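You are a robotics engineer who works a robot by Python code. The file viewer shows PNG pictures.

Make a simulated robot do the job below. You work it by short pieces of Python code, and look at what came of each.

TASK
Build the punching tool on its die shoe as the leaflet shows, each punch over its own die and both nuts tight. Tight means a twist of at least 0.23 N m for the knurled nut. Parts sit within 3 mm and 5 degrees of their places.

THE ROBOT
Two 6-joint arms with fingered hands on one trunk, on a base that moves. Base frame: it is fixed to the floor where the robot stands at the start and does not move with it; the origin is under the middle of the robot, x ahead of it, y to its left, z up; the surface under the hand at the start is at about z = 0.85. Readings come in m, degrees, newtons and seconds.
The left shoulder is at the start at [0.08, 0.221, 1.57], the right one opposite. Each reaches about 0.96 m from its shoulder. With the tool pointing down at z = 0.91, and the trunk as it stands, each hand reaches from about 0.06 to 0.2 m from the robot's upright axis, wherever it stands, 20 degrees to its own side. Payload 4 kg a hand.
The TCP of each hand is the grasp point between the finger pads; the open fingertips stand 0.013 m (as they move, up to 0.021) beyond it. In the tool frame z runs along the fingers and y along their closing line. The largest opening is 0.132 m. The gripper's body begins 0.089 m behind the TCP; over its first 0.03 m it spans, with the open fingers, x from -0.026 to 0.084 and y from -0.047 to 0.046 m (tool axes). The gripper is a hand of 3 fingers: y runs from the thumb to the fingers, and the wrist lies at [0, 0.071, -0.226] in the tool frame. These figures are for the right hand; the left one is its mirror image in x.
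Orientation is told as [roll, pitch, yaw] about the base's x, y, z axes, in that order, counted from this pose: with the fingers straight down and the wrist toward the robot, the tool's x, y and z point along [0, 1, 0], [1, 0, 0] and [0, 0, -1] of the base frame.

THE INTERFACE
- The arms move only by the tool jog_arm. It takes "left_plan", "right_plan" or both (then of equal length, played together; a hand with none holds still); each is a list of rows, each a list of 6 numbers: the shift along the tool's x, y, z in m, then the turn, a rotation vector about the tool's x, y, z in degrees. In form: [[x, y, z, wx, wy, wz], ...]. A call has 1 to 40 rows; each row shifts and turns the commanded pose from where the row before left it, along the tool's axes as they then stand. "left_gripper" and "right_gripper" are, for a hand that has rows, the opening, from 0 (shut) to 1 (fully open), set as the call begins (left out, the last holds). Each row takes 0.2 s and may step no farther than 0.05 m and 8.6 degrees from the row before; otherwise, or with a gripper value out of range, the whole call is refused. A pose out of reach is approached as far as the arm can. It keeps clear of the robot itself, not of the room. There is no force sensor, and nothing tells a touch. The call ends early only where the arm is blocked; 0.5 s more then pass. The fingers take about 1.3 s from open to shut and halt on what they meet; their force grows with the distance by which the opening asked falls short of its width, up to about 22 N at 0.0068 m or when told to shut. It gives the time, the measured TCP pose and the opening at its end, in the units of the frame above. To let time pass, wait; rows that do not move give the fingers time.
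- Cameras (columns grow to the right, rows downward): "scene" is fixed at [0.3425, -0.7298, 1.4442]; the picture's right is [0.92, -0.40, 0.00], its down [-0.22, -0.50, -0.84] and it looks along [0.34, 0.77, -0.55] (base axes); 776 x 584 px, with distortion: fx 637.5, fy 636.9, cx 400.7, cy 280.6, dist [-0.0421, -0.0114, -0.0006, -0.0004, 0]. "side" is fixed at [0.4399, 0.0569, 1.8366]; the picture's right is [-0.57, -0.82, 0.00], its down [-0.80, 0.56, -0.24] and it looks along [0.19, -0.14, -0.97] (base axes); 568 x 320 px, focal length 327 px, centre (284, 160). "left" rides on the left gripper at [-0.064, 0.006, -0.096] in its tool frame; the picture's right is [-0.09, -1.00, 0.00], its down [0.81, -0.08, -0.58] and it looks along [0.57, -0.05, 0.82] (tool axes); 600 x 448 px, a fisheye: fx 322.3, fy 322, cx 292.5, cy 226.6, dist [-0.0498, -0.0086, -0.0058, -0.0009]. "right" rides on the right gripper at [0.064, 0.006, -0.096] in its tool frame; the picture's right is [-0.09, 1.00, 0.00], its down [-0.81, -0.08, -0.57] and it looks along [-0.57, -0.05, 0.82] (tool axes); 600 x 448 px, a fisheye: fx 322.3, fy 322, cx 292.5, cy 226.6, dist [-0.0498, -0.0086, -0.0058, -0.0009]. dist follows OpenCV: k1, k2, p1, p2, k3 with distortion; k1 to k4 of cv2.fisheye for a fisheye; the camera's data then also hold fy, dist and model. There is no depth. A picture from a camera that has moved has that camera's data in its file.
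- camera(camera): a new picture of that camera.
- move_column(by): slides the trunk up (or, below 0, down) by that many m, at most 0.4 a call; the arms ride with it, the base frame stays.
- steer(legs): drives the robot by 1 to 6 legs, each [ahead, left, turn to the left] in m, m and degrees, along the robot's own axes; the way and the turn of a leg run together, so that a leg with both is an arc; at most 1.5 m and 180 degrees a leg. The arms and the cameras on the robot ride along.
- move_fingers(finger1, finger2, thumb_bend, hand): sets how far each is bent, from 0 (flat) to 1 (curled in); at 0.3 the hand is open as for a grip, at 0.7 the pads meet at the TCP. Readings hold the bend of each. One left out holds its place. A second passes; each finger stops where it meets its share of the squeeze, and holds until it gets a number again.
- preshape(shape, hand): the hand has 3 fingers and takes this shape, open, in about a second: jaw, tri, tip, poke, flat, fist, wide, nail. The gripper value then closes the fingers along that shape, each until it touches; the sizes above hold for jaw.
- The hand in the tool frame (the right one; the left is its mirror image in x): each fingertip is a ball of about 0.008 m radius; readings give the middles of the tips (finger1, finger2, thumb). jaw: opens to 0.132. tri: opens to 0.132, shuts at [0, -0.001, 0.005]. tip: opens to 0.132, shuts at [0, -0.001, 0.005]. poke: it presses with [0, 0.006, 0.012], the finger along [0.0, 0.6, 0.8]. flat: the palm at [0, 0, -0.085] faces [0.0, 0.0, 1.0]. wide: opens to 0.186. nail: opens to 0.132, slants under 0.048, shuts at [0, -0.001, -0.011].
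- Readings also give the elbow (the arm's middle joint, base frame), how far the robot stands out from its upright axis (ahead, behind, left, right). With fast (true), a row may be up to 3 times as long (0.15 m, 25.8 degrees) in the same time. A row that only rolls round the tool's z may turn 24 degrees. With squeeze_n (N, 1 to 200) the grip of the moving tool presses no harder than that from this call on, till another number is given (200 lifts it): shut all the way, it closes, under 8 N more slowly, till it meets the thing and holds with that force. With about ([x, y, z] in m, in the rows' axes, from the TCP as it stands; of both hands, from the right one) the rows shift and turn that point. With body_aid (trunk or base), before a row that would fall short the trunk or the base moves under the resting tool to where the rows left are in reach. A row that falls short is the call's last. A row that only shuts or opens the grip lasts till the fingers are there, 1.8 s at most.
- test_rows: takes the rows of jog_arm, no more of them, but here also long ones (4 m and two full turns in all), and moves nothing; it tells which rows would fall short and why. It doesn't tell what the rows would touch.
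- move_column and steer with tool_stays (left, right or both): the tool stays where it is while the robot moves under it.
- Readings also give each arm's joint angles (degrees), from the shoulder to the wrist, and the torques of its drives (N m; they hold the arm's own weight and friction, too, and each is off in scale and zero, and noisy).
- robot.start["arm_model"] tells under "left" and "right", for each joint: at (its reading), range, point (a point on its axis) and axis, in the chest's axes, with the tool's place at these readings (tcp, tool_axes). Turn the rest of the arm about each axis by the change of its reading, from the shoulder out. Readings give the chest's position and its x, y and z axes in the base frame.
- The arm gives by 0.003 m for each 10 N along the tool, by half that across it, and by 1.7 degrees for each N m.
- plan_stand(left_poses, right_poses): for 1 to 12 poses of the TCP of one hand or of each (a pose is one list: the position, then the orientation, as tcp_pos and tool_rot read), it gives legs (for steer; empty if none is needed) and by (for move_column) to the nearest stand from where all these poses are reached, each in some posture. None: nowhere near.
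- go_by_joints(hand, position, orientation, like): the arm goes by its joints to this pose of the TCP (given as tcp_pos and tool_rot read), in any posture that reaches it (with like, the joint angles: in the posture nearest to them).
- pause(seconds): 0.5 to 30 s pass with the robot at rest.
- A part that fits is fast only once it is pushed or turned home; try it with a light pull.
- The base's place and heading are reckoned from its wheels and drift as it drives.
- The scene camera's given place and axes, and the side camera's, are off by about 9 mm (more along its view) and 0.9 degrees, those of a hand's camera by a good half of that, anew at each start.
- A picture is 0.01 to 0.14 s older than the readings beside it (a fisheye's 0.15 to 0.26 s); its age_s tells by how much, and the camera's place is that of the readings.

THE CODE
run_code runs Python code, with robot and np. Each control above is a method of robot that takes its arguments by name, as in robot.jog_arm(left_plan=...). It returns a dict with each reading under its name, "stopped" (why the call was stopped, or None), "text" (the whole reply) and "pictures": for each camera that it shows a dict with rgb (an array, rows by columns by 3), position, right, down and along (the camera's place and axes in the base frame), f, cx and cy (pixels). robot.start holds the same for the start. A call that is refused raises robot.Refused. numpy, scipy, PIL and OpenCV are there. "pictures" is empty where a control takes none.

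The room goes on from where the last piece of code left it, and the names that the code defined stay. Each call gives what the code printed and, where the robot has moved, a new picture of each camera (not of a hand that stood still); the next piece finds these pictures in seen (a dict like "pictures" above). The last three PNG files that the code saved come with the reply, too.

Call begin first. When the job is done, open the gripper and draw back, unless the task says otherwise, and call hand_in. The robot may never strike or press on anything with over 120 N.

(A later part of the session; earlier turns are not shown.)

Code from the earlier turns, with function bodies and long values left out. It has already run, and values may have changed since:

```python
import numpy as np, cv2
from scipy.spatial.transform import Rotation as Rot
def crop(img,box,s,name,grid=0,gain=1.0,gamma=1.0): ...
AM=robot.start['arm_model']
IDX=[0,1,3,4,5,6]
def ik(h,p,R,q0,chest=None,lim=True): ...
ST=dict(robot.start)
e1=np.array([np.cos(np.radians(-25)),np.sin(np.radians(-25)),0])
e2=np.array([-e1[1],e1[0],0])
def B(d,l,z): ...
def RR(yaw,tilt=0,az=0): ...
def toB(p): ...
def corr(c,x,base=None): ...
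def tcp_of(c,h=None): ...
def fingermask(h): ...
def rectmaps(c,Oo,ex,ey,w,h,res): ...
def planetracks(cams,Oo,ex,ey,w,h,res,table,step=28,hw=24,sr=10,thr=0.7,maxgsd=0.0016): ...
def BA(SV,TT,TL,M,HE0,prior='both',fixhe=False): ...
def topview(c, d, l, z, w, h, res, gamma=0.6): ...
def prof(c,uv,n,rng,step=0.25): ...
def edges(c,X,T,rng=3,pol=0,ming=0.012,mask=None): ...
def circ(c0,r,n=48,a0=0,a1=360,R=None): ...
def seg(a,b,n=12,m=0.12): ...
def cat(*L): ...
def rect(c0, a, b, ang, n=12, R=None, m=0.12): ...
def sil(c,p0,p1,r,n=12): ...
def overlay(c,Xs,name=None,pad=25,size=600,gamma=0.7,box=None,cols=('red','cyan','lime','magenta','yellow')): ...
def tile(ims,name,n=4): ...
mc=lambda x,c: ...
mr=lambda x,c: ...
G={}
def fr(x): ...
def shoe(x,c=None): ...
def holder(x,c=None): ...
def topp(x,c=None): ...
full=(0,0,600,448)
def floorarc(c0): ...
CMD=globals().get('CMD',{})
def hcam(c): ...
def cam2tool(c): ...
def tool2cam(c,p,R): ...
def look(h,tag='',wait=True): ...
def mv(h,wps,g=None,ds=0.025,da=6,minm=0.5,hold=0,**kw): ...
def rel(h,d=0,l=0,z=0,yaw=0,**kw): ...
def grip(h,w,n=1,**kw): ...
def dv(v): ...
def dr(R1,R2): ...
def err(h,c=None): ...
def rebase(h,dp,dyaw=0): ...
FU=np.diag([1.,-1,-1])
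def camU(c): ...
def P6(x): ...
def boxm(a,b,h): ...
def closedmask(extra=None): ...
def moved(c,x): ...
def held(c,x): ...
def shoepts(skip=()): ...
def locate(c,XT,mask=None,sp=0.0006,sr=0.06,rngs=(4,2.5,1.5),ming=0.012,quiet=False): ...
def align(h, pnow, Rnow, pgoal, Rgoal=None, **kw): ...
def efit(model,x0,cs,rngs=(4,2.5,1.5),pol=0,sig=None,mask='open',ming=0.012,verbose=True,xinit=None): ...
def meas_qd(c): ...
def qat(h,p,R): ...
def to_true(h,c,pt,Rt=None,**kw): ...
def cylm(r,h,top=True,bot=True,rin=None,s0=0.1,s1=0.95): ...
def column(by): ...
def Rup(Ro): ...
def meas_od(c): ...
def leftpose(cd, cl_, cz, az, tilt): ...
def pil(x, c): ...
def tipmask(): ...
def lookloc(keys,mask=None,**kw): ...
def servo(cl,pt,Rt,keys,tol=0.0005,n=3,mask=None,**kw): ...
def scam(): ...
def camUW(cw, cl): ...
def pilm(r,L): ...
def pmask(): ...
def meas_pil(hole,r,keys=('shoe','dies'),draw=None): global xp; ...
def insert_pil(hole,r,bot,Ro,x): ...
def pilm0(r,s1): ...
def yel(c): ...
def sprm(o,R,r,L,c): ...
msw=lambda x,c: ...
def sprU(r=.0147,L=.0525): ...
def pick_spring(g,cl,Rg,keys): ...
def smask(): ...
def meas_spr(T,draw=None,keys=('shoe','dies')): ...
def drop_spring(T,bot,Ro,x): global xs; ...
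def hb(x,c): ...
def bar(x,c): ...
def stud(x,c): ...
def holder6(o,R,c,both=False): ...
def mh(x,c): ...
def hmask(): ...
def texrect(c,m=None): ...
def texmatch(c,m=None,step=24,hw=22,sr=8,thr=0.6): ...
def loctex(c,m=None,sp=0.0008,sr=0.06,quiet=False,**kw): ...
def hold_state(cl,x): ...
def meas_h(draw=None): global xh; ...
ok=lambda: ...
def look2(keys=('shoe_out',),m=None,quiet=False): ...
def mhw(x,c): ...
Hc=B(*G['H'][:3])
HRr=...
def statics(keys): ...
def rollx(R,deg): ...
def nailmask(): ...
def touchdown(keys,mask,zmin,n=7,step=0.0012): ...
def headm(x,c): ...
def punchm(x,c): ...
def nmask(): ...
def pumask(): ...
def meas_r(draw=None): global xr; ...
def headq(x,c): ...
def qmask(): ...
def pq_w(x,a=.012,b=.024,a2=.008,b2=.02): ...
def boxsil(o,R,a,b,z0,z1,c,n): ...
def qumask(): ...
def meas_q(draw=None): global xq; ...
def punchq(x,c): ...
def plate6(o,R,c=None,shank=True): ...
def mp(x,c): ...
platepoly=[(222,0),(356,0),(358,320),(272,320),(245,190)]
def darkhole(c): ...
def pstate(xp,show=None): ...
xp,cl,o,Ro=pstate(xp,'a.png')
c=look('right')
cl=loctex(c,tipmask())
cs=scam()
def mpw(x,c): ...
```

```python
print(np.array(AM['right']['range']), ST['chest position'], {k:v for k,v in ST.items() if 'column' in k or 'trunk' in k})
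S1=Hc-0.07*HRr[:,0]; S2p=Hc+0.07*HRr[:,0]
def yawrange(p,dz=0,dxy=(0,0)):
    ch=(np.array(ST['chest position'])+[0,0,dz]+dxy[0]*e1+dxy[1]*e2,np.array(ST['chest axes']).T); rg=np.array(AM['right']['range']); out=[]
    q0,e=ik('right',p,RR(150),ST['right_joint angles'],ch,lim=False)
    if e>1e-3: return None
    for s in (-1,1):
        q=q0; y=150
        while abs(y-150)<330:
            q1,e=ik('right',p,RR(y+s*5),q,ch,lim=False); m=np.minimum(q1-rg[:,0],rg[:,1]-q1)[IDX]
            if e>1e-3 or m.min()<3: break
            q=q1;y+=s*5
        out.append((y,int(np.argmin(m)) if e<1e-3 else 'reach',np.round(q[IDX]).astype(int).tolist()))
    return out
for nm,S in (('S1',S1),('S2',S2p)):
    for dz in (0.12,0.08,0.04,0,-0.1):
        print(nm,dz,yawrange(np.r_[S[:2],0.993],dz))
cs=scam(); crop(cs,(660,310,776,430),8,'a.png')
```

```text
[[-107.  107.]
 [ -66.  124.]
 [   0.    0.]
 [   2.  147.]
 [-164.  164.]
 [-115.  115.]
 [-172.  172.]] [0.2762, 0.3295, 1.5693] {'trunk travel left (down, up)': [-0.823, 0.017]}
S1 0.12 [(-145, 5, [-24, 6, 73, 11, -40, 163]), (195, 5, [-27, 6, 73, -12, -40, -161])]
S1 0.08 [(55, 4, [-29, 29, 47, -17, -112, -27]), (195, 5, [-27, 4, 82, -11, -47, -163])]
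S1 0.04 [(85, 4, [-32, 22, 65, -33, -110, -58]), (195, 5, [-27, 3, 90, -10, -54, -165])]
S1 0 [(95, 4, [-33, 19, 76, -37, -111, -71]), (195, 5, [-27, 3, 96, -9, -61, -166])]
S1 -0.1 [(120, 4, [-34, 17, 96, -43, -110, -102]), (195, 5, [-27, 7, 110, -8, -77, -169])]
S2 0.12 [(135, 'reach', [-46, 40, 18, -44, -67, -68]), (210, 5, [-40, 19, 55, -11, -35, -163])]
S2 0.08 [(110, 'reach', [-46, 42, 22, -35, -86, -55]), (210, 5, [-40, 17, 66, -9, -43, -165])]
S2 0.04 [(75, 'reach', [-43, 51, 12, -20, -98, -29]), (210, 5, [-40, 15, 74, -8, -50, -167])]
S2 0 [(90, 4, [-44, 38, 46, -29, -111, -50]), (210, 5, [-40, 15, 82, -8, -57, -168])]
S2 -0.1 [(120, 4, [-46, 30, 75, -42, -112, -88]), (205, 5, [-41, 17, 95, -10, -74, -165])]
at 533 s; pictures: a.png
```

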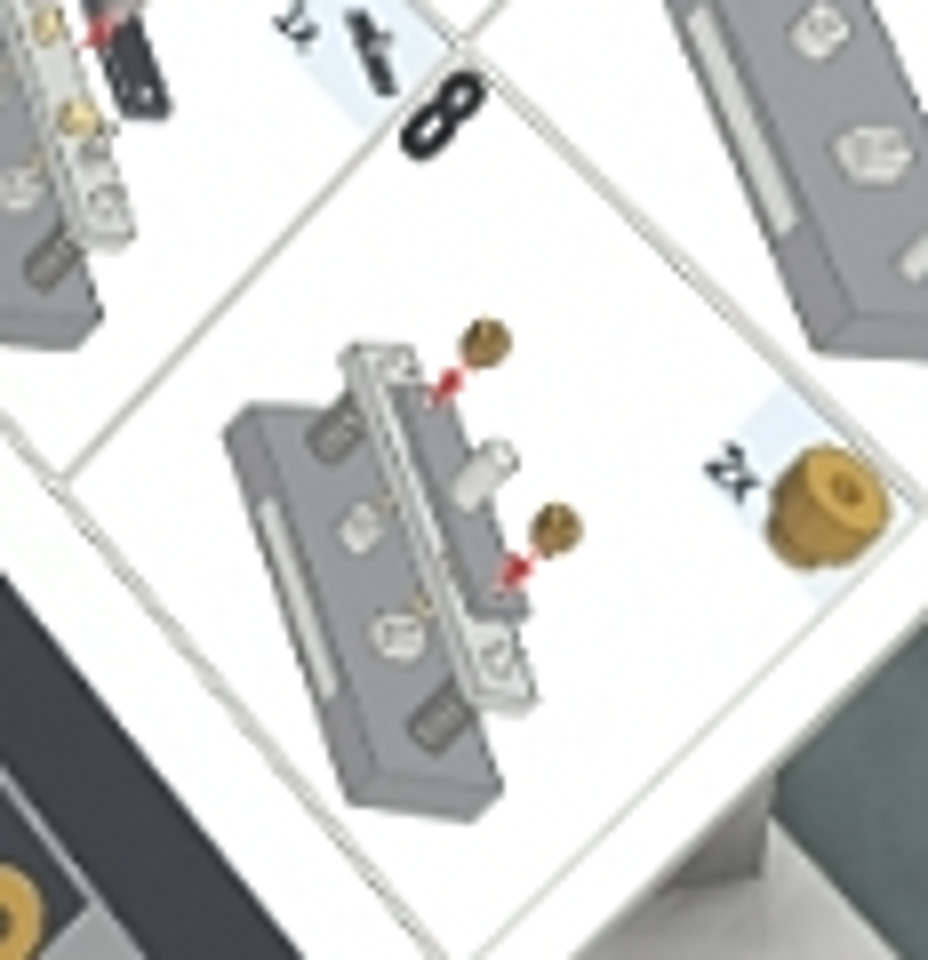

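```python
for y in (90,100,110): print(y,qat('right',B(0.033,0.5589,0.868),RR(y)),qat('right',B(0.033,0.5589,0.92),RR(y)),qat('right',B(0.033,0.5589,0.97),RR(y)))
Rg=RR(100)
mv('right',[(CMD['right'][0]+[0,0,0.015],None),(B(0.033,0.559,1.04),RR(150)),(B(0.033,0.559,0.97),RR(125)),(B(0.033,0.557,0.91),Rg)],g=0.046/0.132,ds=0.02,da=6,hold=1)
c=look('right'); tm=tipmask(); cl=loctex(c,tm); err('right',cl)
def mnut(x,c):
    o=B(*x[:3]); return cat(circ(o,x[3],40),circ(o,x[4],20))
xa=efit(mnut,[0.033,0.5589,0.8696,0.0134,0.004],[yel(cl),yel(scam())],mask=[tm,None],sig=[.003,.003,.0005,.001,.001]); print(xa)
tile([overlay(cl,mnut(xa,cl)[0],size=700),crop(cl,full,1.3,None)],'a.png',2)
```

```text
90 (array([ -44,   14,   62,  -28, -104,  -46]), 0.0) (array([ -44,   11,   74,  -30, -113,  -51]), 0.0) (array([ -43,   10,   82,  -32, -115,  -56]), 0.0737)
100 (array([ -45,   12,   64,  -32, -100,  -54]), 0.0) (array([ -45,   10,   76,  -34, -108,  -60]), 0.0) (array([ -45,    9,   86,  -36, -115,  -65]), 0.0062)
110 (array([-46,  10,  67, -35, -96, -62]), 0.0) (array([ -46,    8,   79,  -36, -103,  -68]), 0.0) (array([ -46,    7,   88,  -38, -110,  -73]), 0.0)
   loctex n 19 med px 0.24 shift [-0.45 -0.51 -0.38] [-0.01  0.02  0.  ]
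right at [0.033  0.5557 0.9096] meas-cmd mm [ 0.04 -1.32 -0.37] deg [-0.11  0.04 -0.12] q [ -45   10   75  -34 -107  -58] tq [-1.16 12.4   7.03 -0.44  0.03 -0.14]
   n [60, 60] med 0.31
[0.0331 0.5591 0.8693 0.0136 0.0042]
at 537 s; pictures: scene, right, side, a.png
```

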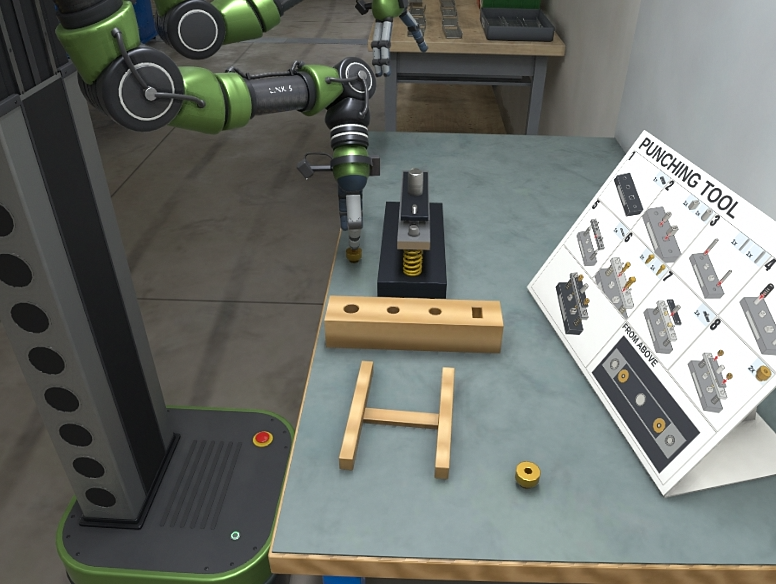

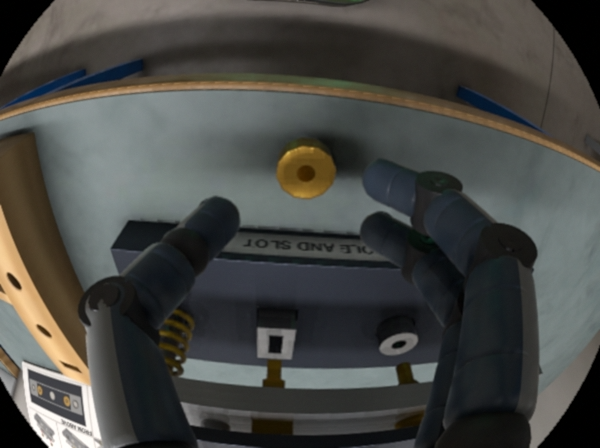

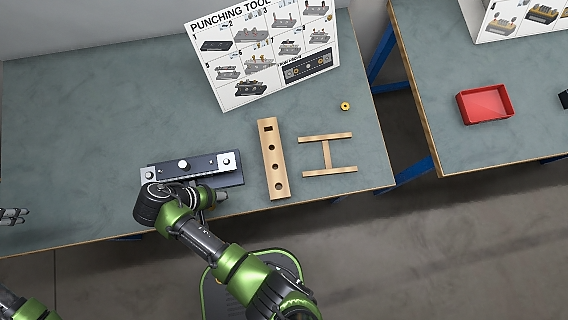

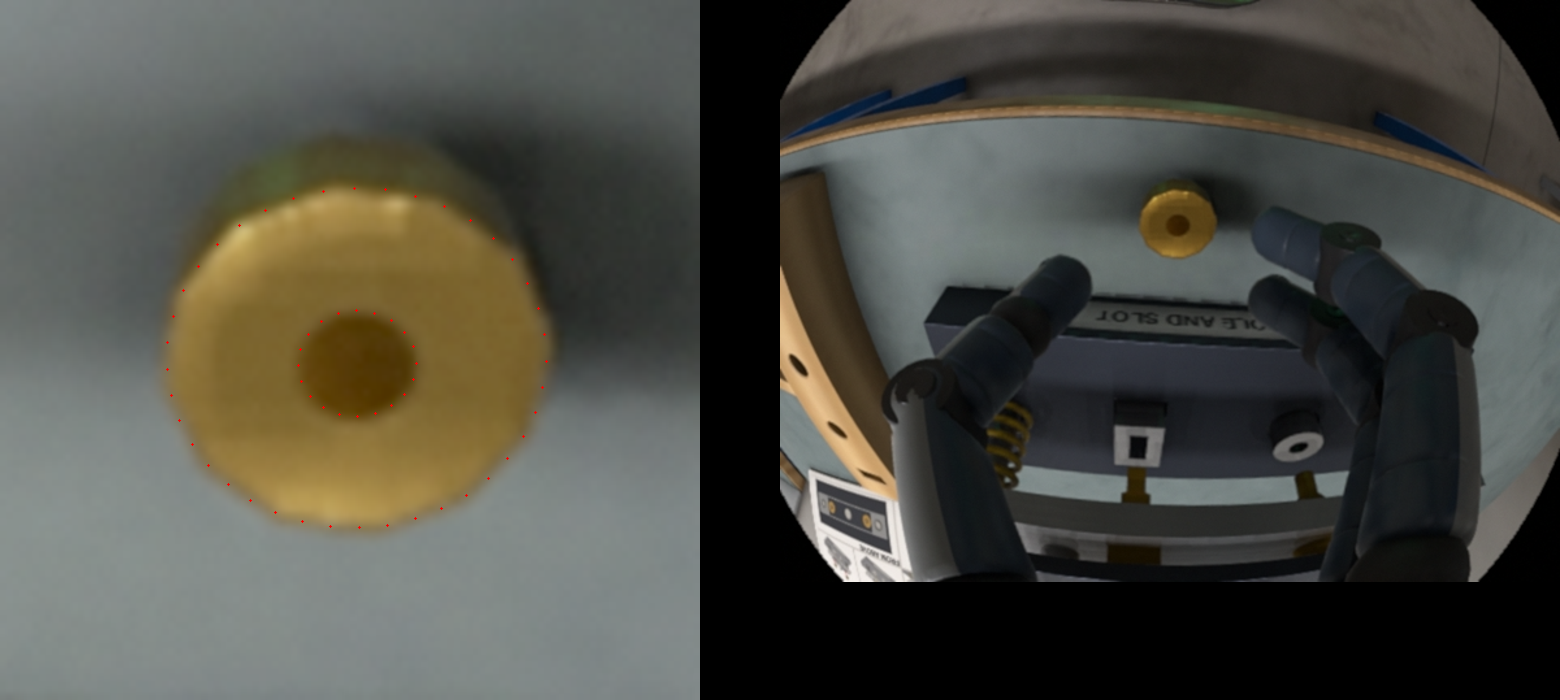

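```python
G['nutA']=xa[:4]
def locnut(xn,mask):
    c=look('right'); c=loctex(c,mask,quiet=True); d=locate(yel(c),mnut(xn,c),mask,sp=0.0008,quiet=True); d['rgb']=c['rgb']; d.pop('_g',None); return d
def servo2(cl,pt,Rt,lf,tol=0.0005,n=3,**kw):
    for k in range(n):
        to_true('right',cl,pt,Rt if k==0 else None,**kw); cl=lf(); e=cam2tool(cl)[0]-pt; print('  servo',dv(e))
        if np.linalg.norm(e[:2])<tol and abs(e[2])<2*tol: break
    return cl
pt=B(*xa[:2],0.869)-0.001*Rg[:,1]
lf=lambda: locnut(xa,tm)
cl=servo2(cl,pt+[0,0,0.016],Rg,lf,n=1,ds=0.01)
cl=servo2(cl,pt,Rg,lf,n=3,ds=0.005)
err('right',cl); crop(cl,full,1.6,'a.png',gamma=0.8)
```

```text
servo [-0.11  1.61  0.99]
  servo [-1.29  0.43 -0.18]
   loctex: too few 3
  servo [ 0.99 -0.85 -0.27]
   loctex: too few 2
  servo [-0.06  0.19  0.1 ]
right at [0.0332 0.5583 0.8691] meas-cmd mm [-0.43  0.06  0.27] deg [ 0.21  0.15 -0.2 ] q [ -45   12   66  -32 -101  -54] tq [ 0.07 12.34  5.96 -0.51 -0.1  -0.08]
at 542 s; pictures: scene, right, side, a.png
```

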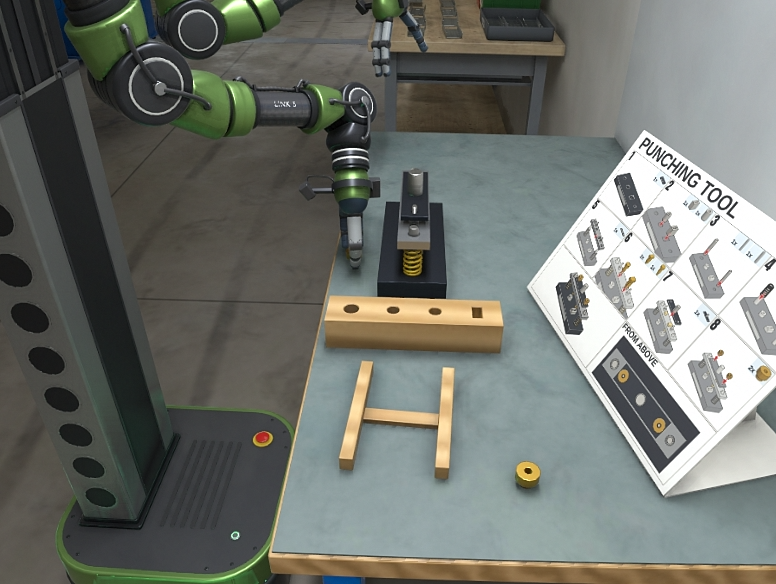

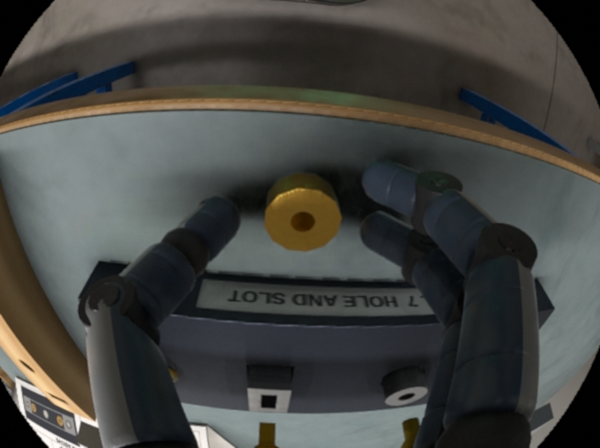

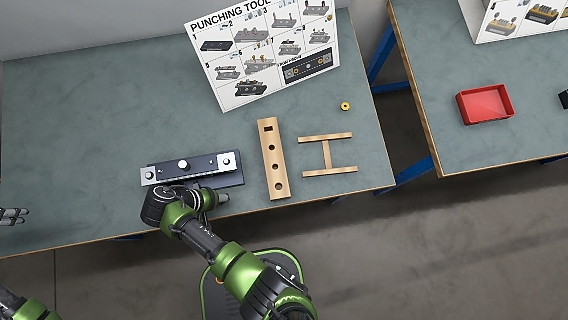

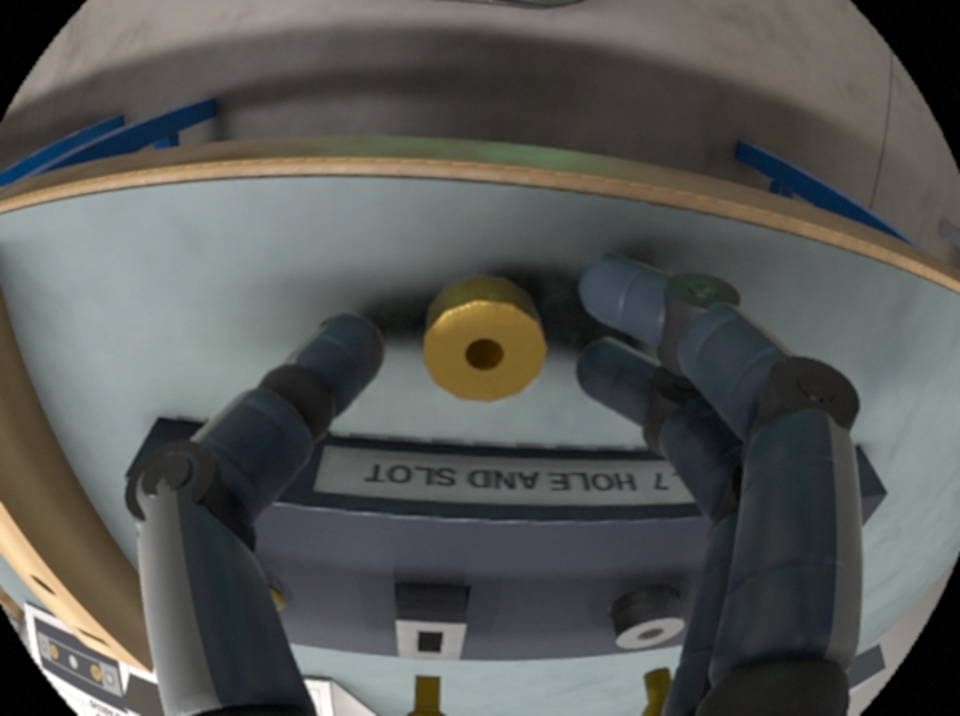

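```python
cpre=cl
grip('right',0.032,2)
grip('right',0.0,3,squeeze_n=7)
c1=look('right')
rel('right',z=0.016,ds=0.004,hold=1)
c2=look('right'); print(ST['right_grip_width'])
def mn(x,c):
    o,R=P6([*x[:5],0]); v=R.T@(np.array(c['position'])-o); a=np.degrees(np.arctan2(v[1],v[0]))
    return cat(circ(o,0.0136,48,R=R),circ(o,0.0042,20,R=R))
p,R=cam2tool(cpre); x0=np.r_[(R@FU).T@(B(*xa[:3])-p),0,0]; print(x0)
ims=[]
for c in (cpre,c1,c2):
    x=efit(mn,x0,[camU(yel(c))],mask=None,sig=[.002,.002,.001,3,3]); print(np.round(x[:3]*1000,2),np.round(x[3:],2)); ims.append(overlay(camU(c),mn(x,camU(c))[0],size=520,box=(245,155,365,275)))
tile(ims,'a.png',3)
cs=scam(); crop(cs,(320,210,390,280),10,'b.png',gamma=0.7)
```

```text
grip 0.031 [0.61, 0.61, 0.61] [[0.0118, 0.023, 0.0048], [-0.0115, 0.0228, 0.0054], [0.0002, -0.023, 0.0038]]
grip 0.019 [0.64, 0.64, 0.64] [[0.012, 0.0176, 0.005], [-0.0117, 0.0179, 0.0051], [0.0001, -0.018, 0.0044]]
0.0191
[-0.     -0.0008  0.0002  0.      0.    ]
   n [68] med 0.21
[ 0.12 -0.81  0.46] [ 0.38 -0.48]
   n [68] med 0.2
[ 0.09 -1.92  0.37] [-0.4   0.05]
   n [68] med 0.27
[-0.   -1.93  0.43] [-0.56  0.19]
at 547 s; pictures: scene, right, side, a.png, b.png
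```

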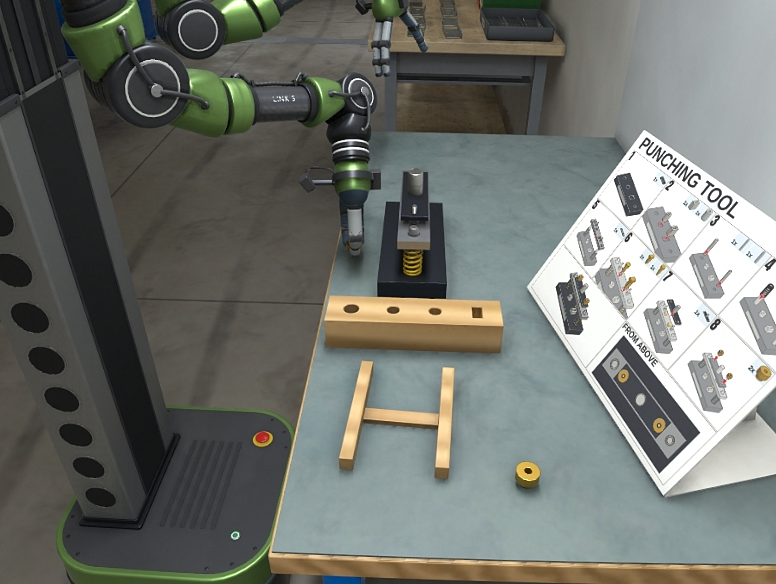

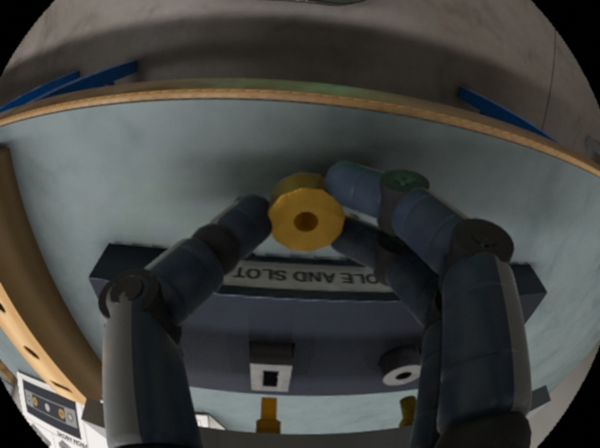

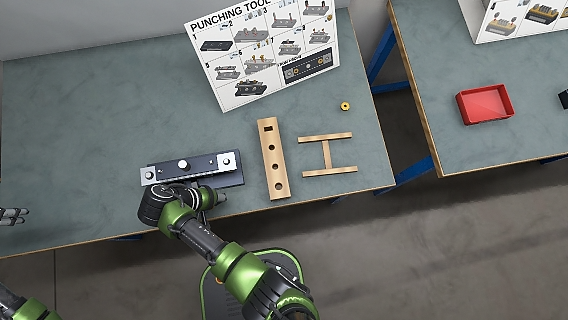

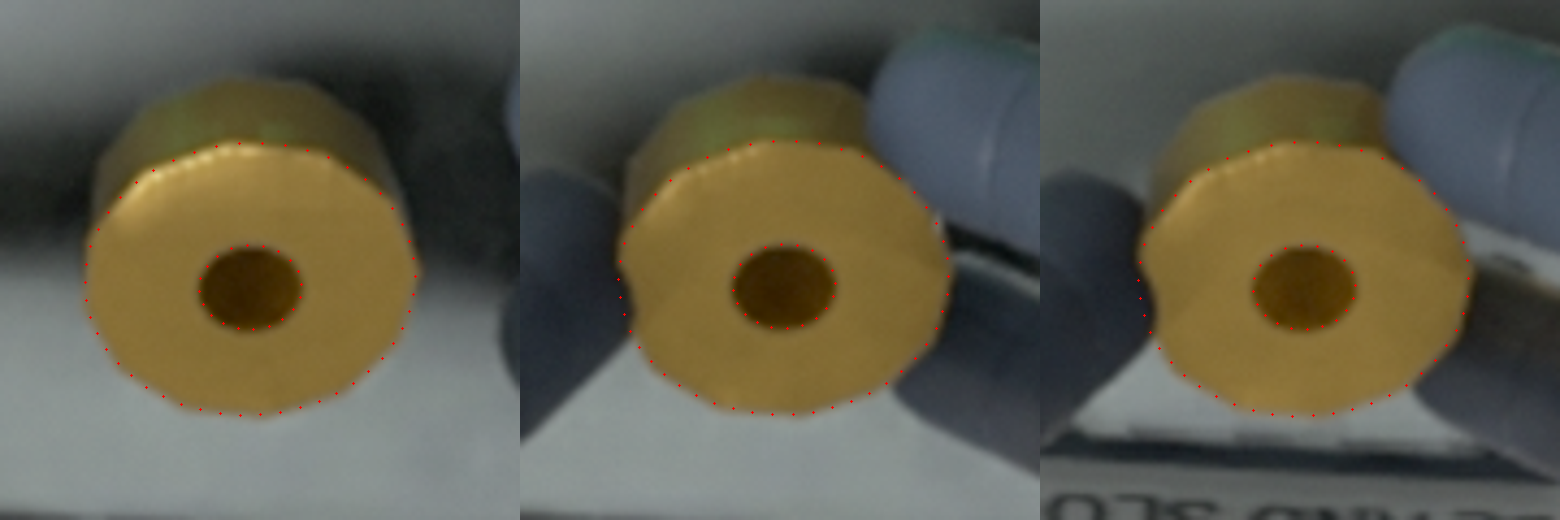

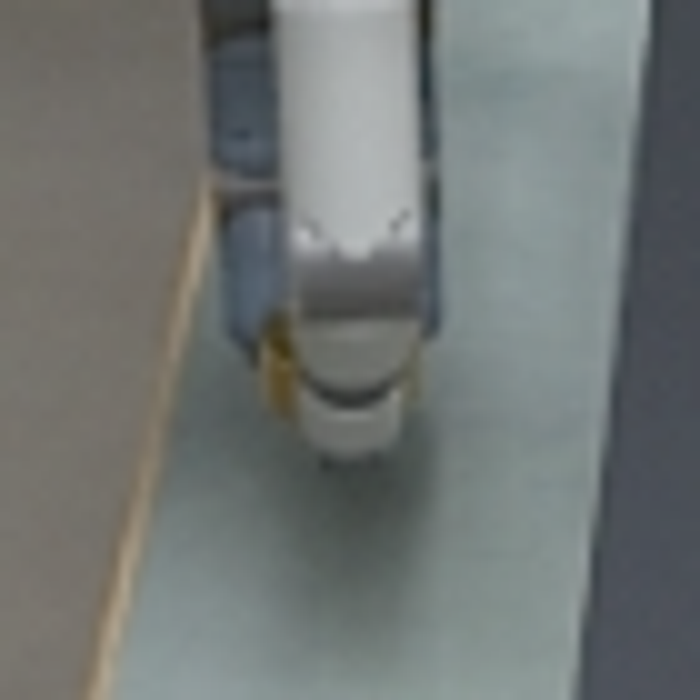

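```python
xn=x.copy()
s1=toB(S1); print(s1)
mv('right',[(B(0.033,0.557,0.94),RR(115)),(B(0.033,0.55,1.035),RR(160)),(B(s1[0]+0.002,s1[1],1.035),RR(182))],ds=0.02,da=6,hold=1)
nutpoly=[(262,165),(350,165),(350,258),(262,258)]
nm=closedmask(nutpoly)
c=look('right'); cl=loctex(c,nm); err('right',cl); cs=scam()
def mstud(x,c):
    o=B(*x[:3]); return cat(circ(o,0.0031,20),sil(c,o-[0,0,0.002],o-[0,0,0.010],0.0039,8))
xs=efit(mstud,[s1[0],s1[1],0.9805],[cl,cs],mask=[nm,None],sig=[.001,.001,.001],rngs=(2,1.5)); print(xs)
x=efit(mn,xn,[camU(yel(c)),camUW(yel(cs),cl)],mask=None,sig=[.001,.001,.001,2,2],rngs=(2.5,1.5)); print(np.round(x[:3]*1000,2),np.round(x[3:],2))
o,Ro=held(cl,[*x,0])
tile([overlay(cl,[mstud(xs,cl)[0]],size=520,pad=15),overlay(cs,[mstud(xs,cs)[0]],size=520,pad=12),overlay(camUW(cs,cl),[mn(x,camUW(cs,cl))[0]],size=520,pad=20)],'a.png',3)
crop(cl,full,1.6,'b.png',gamma=0.8)
```

```text
[0.1367 0.5221 0.9501]
   loctex n 184 med px 0.11 shift [-0.15  0.21  1.12] [-0.    0.07  0.02]
right at [0.1388 0.522  1.0365] meas-cmd mm [ 0.13 -0.1   1.5 ] deg [ 0.35 -0.09 -0.37] q [ -30    5  102  -18  -71 -152] tq [ 0.3  11.25  7.98 -0.42  0.65 -0.27]
   n [36, 36] med 0.51
[0.1365 0.5222 0.9796]
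   n [67, 68] med 0.5
[-0.55 -2.27 -0.07] [ 0.58 -0.4 ]
at 551 s; pictures: scene, right, side, a.png, b.png
```

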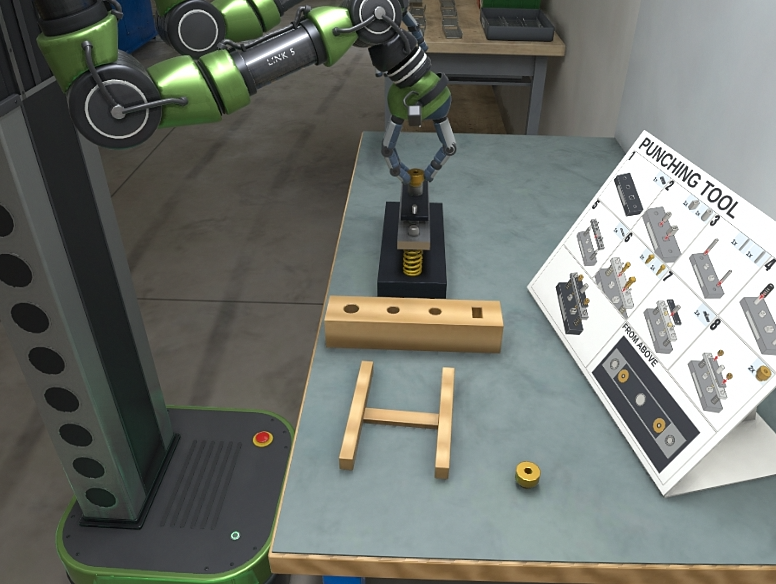

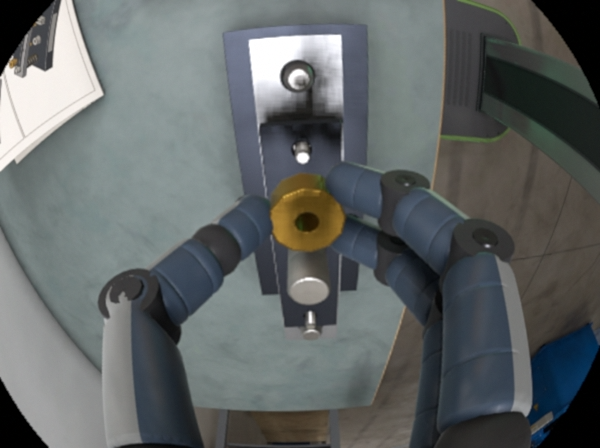

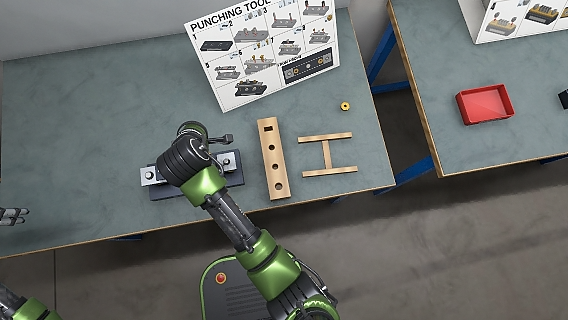

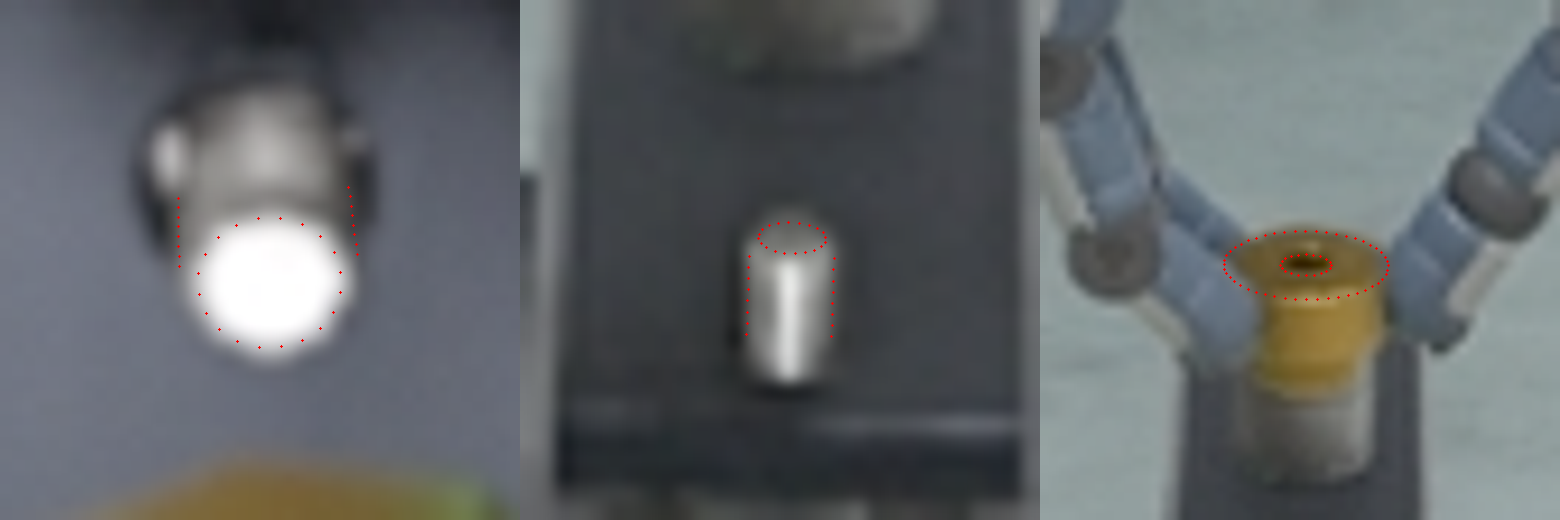

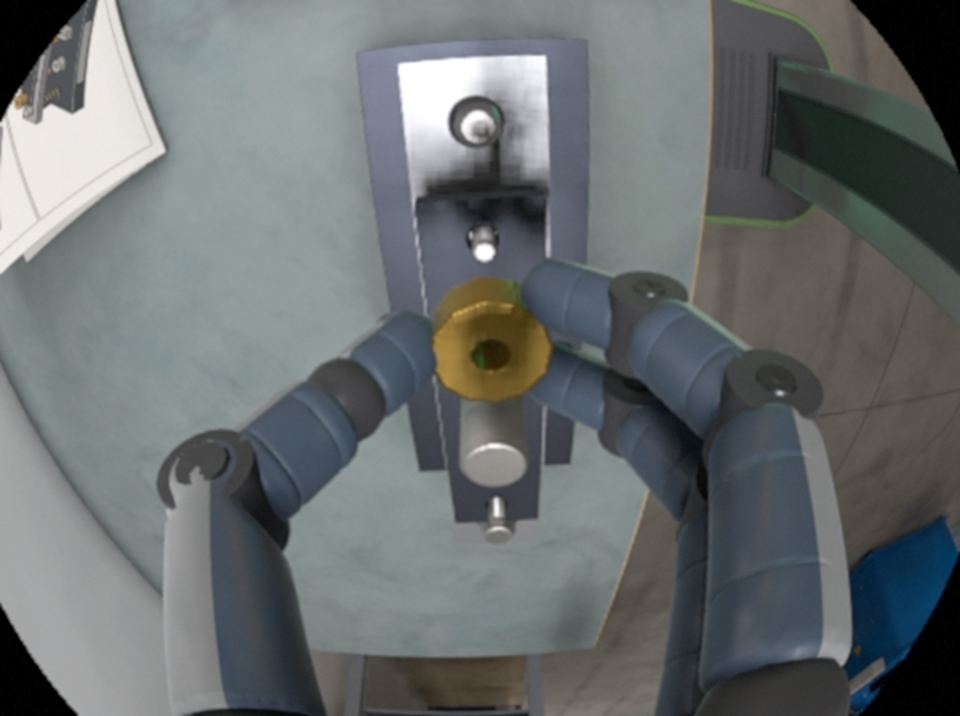

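```python
SA=B(0.1366,0.5222,0.980); NH=0.0193
xn=np.array([-0.0002,-0.0022,0.0003,0,0])
def nstate(S,xn,show=None,usecs=True,verbose=True):
    c=look('right'); cl=loctex(c,nm,quiet=True); cams=[camU(yel(c))]
    cs=scam()
    x=efit(mn,xn,cams,mask=None,sig=[.001,.001,.0003,1.5,1.5],rngs=(3,2,1.5),verbose=False)
    o,Ro=held(cl,[*x,0]); b=o-Ro[:,2]*NH
    if verbose: print('in hand',np.round(x[:3]*1000,2),np.round(x[3:],1),'nut top-stud',dv(o-S),'bottom',dv(b-S),'lag',dv(cam2tool(cl)[0]-CMD['right'][0]),dr(cam2tool(cl)[1],CMD['right'][1]),np.array(ST['right_joint torques'])[[3,6]])
    if show:
        M=cat(circ(o,0.0136,36,R=Ro),circ(o,0.0042,16,R=Ro))[0]
        tile([overlay(cl,[M],size=700,box=(235,135,375,275)),overlay(cs,[M,circ(S,0.003,12)[0]],size=700,pad=22)],show,2)
    return x,cl,o,Ro
o,Ro=held(cl,[*xn,0]); 
p,R=cam2tool(cl); Rt=RR(191)
align('right',p,R,SA+[0,0,NH+0.004]-Rt@FU@xn[:3],Rt,ds=0.01,hold=1)
x,cl,o,Ro=nstate(SA,xn,'a.png'); err('right',cl)
```

```text
in hand [-0.34 -2.23  0.21] [ 0.7 -0.3] nut top-stud [-0.04 -0.31 22.11] bottom [ 0.15 -0.48  2.82] lag [ 0.16 -0.52  0.39] [ 0.07  0.13 -0.4 ] [9.28 0.05]
right at [0.1388 0.522  1.0019] meas-cmd mm [ 0.16 -0.52  0.39] deg [ 0.07  0.13 -0.4 ] q [ -28    4   98  -12  -63 -161] tq [-0.31 10.31  9.28 -0.27  0.62  0.05]
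at 553 s; pictures: scene, right, side, a.png
```

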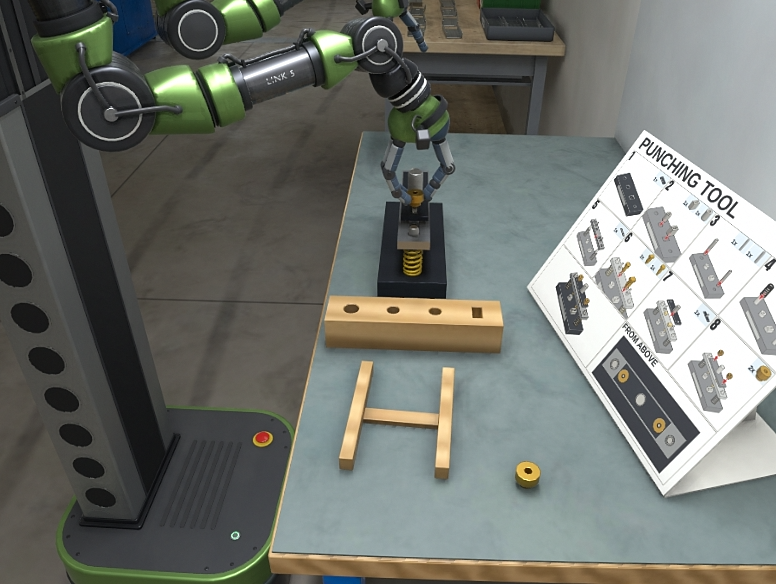

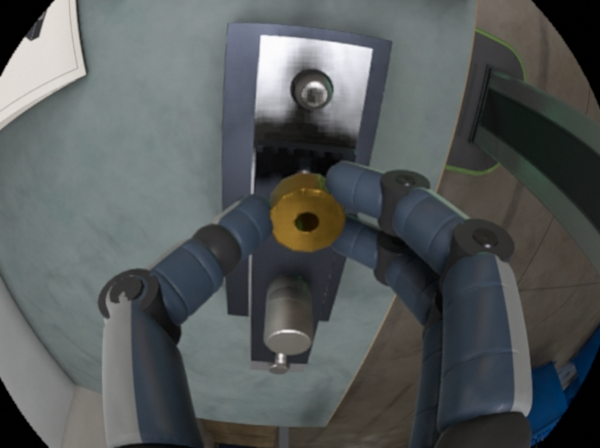

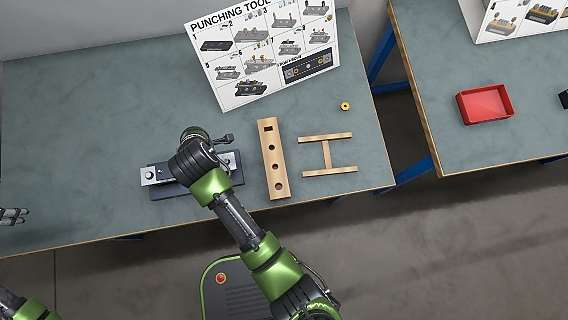

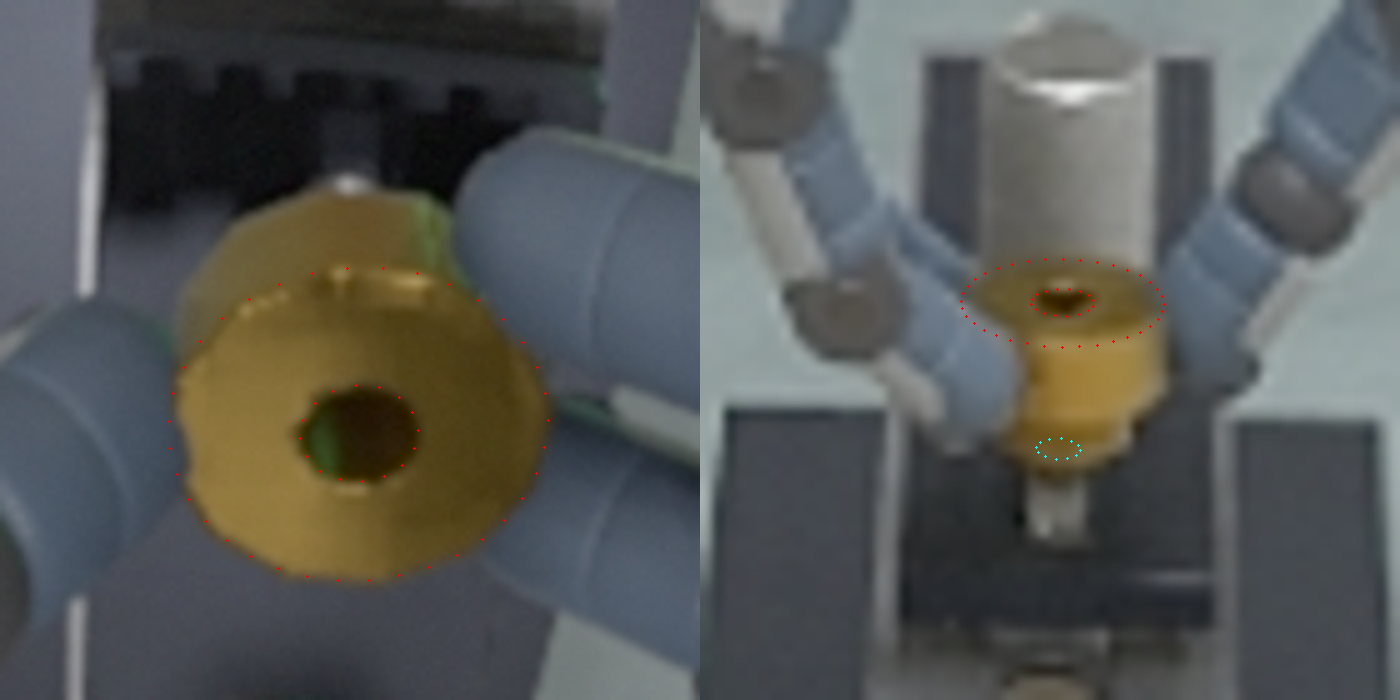

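```python
xn=np.r_[x[:3],0.3,0]
lag0=cam2tool(cl)[0][2]-CMD['right'][0][2]
rel('right',z=-0.002,l=0.0003,hold=1); x,cl,o,Ro=nstate(SA,xn)
for k in range(7):
    rel('right',z=-0.0012,hold=1); x,cl,o,Ro=nstate(SA,xn)
    lag=cam2tool(cl)[0][2]-CMD['right'][0][2]-lag0+(x[2]-xn[2])
    if lag>0.0011: break
x,cl,o,Ro=nstate(SA,xn,'a.png')
```

```text
in hand [-0.38 -2.25  0.13] [ 0.9 -0.1] nut top-stud [ 0.09  0.52 20.45] bottom [0.32 0.45 1.15] lag [ 0.32 -0.02  0.81] [ 0.07  0.13 -0.42] [ 8.25 -0.18]
in hand [-0.35 -1.97  0.25] [0.2 1.4] nut top-stud [-0.4   0.22 19.11] bottom [-0.48  0.59 -0.19] lag [-0.46 -0.35  0.55] [ 0.07  0.13 -0.42] [ 7.88 -0.13]
in hand [-0.33 -1.96  0.26] [0.3 1.5] nut top-stud [-0.11  0.02 18.26] bottom [-0.18  0.44 -1.03] lag [-0.17 -0.52  0.89] [ 0.05  0.16 -0.4 ] [ 8.57 -0.19]
in hand [-0.36 -1.98  0.24] [0.3 1.4] nut top-stud [-0.12 -0.27 17.28] bottom [-0.17  0.1  -2.02] lag [-0.17 -0.85  1.13] [ 0.07  0.13 -0.41] [ 7.95 -0.12]
in hand [-0.39 -2.09  0.18] [ 0.8 -0.2] nut top-stud [-0.24 -0.4  16.39] bottom [-0.02 -0.51 -2.91] lag [-0.17 -0.98  1.5 ] [ 0.07  0.14 -0.42] [ 8.45 -0.2 ]
in hand [-0.42 -2.11  0.2 ] [ 0.5 -0.6] nut top-stud [ 0.34  0.26 15.47] bottom [ 0.47 -0.04 -3.83] lag [ 0.43 -0.36  1.76] [ 0.03  0.17 -0.43] [ 8.22 -0.1 ]
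in hand [-0.38 -2.13  0.2 ] [ 0.3 -0.7] nut top-stud [ 0.5   0.09 15.33] bottom [ 0.58 -0.2  -3.97] lag [ 0.61 -0.48  1.62] [ 0.09  0.17 -0.41] [ 8.59 -0.14]
at 560 s; pictures: scene, right, side, a.png
```

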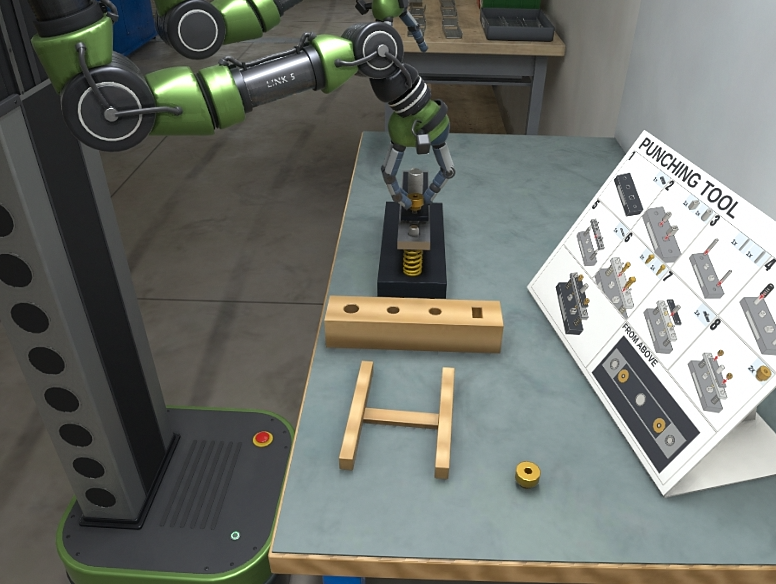

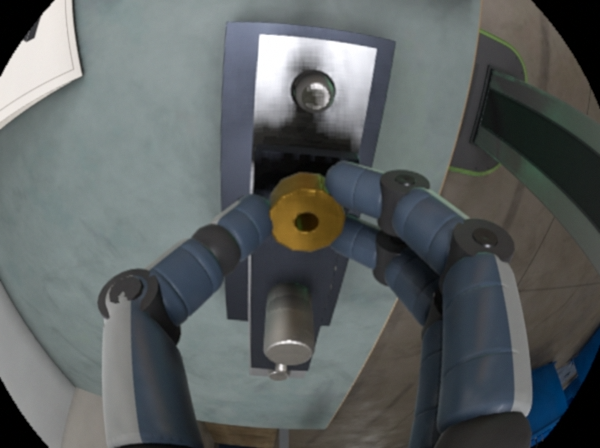

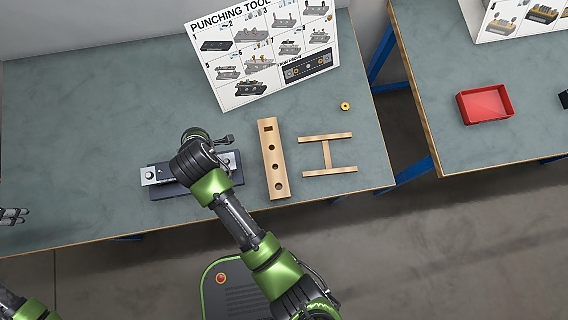

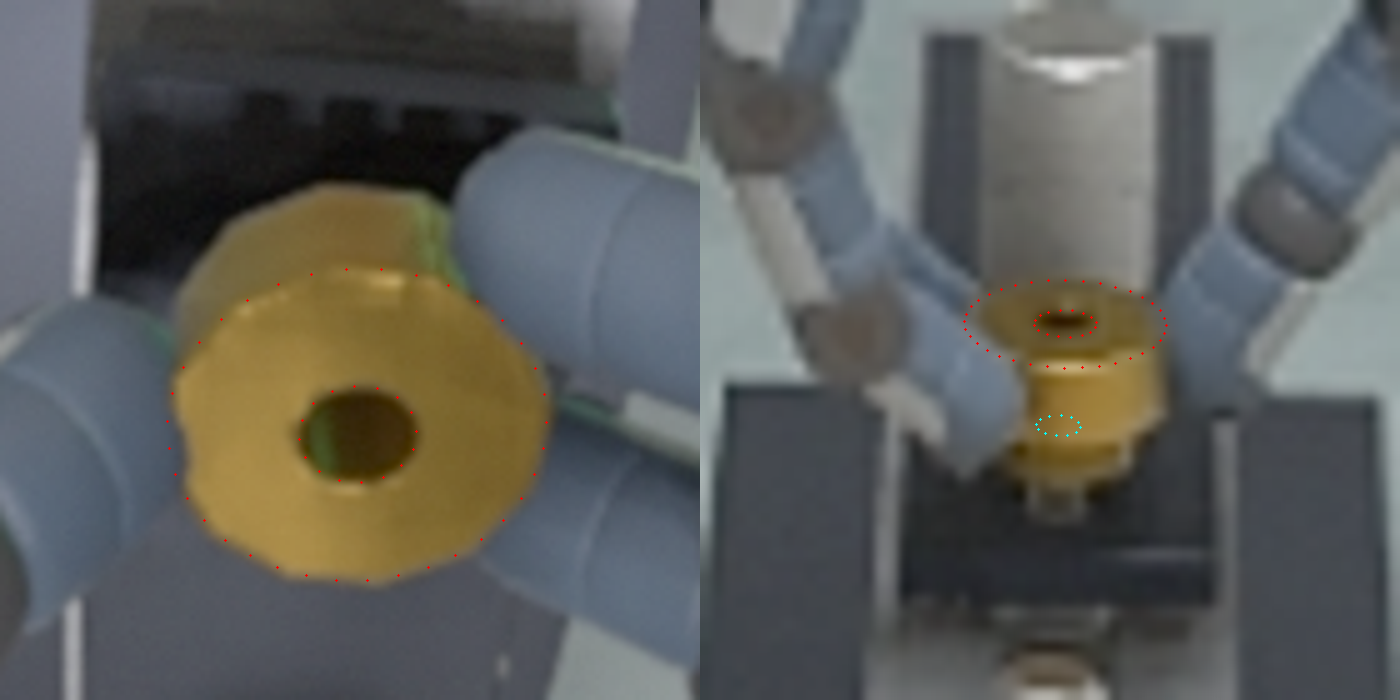

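```python
for k in range(5):
    rel('right',z=-0.0011,hold=1); x,cl,o,Ro=nstate(SA,xn); print('     ',np.array(ST['right_joint torques'])[IDX],np.array(ST['right_fingertips'])[:,2])
    lag=cam2tool(cl)[0][2]-CMD['right'][0][2]+(x[2]-xn[2])
    if lag>0.0028 or ST['right_joint torques'][3]<6.3: break
x,cl,o,Ro=nstate(SA,xn,'a.png')
```

```text
in hand [-0.15 -2.1   0.2 ] [0.1 0.5] nut top-stud [ 0.1  -0.41 12.97] bottom [ 0.03 -0.34 -6.33] lag [ 0.13 -0.75  0.35] [ 0.1   0.21 -0.42] [ 9.03 -0.2 ]
      [-0.07 12.17  9.03 -0.52  1.01 -0.2 ] [0.005  0.0048 0.0044]
in hand [-0.28 -2.07  0.24] [0.2 0.9] nut top-stud [-0.02 -0.23 12.85] bottom [-0.05 -0.03 -6.45] lag [ 0.01 -0.71  1.3 ] [ 0.08  0.09 -0.43] [ 6.88 -0.16]
      [ 0.15 11.04  6.88 -0.5   0.68 -0.16] [0.005  0.0048 0.0044]
in hand [-0.51 -2.04  0.28] [0.2 1.1] nut top-stud [-0.03 -0.13 12.31] bottom [-0.06  0.17 -6.99] lag [ 0.01 -0.84  1.82] [ 0.14  0.05 -0.42] [ 6.61 -0.16]
      [-0.21 10.17  6.61 -0.47  0.56 -0.16] [0.005  0.0048 0.0044]
in hand [-0.39 -2.05  0.29] [-0.1  1.3] nut top-stud [ 0.01  0.11 12.25] bottom [-0.13  0.43 -7.05] lag [ 0.04 -0.46  2.86] [0.03 0.05 0.02] [6.63 0.05]
      [-0.11 10.38  6.63  0.01  0.69  0.05] [0.005  0.0048 0.0044]
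in hand [-0.4  -2.04  0.28] [-0.2  1.3] nut top-stud [-0.03  0.14 12.3 ] bottom [-0.19  0.46 -6.99] lag [-0.01 -0.44  2.92] [0.01 0.04 0.02] [6.48 0.06]
at 565 s; pictures: scene, right, side, a.png
```

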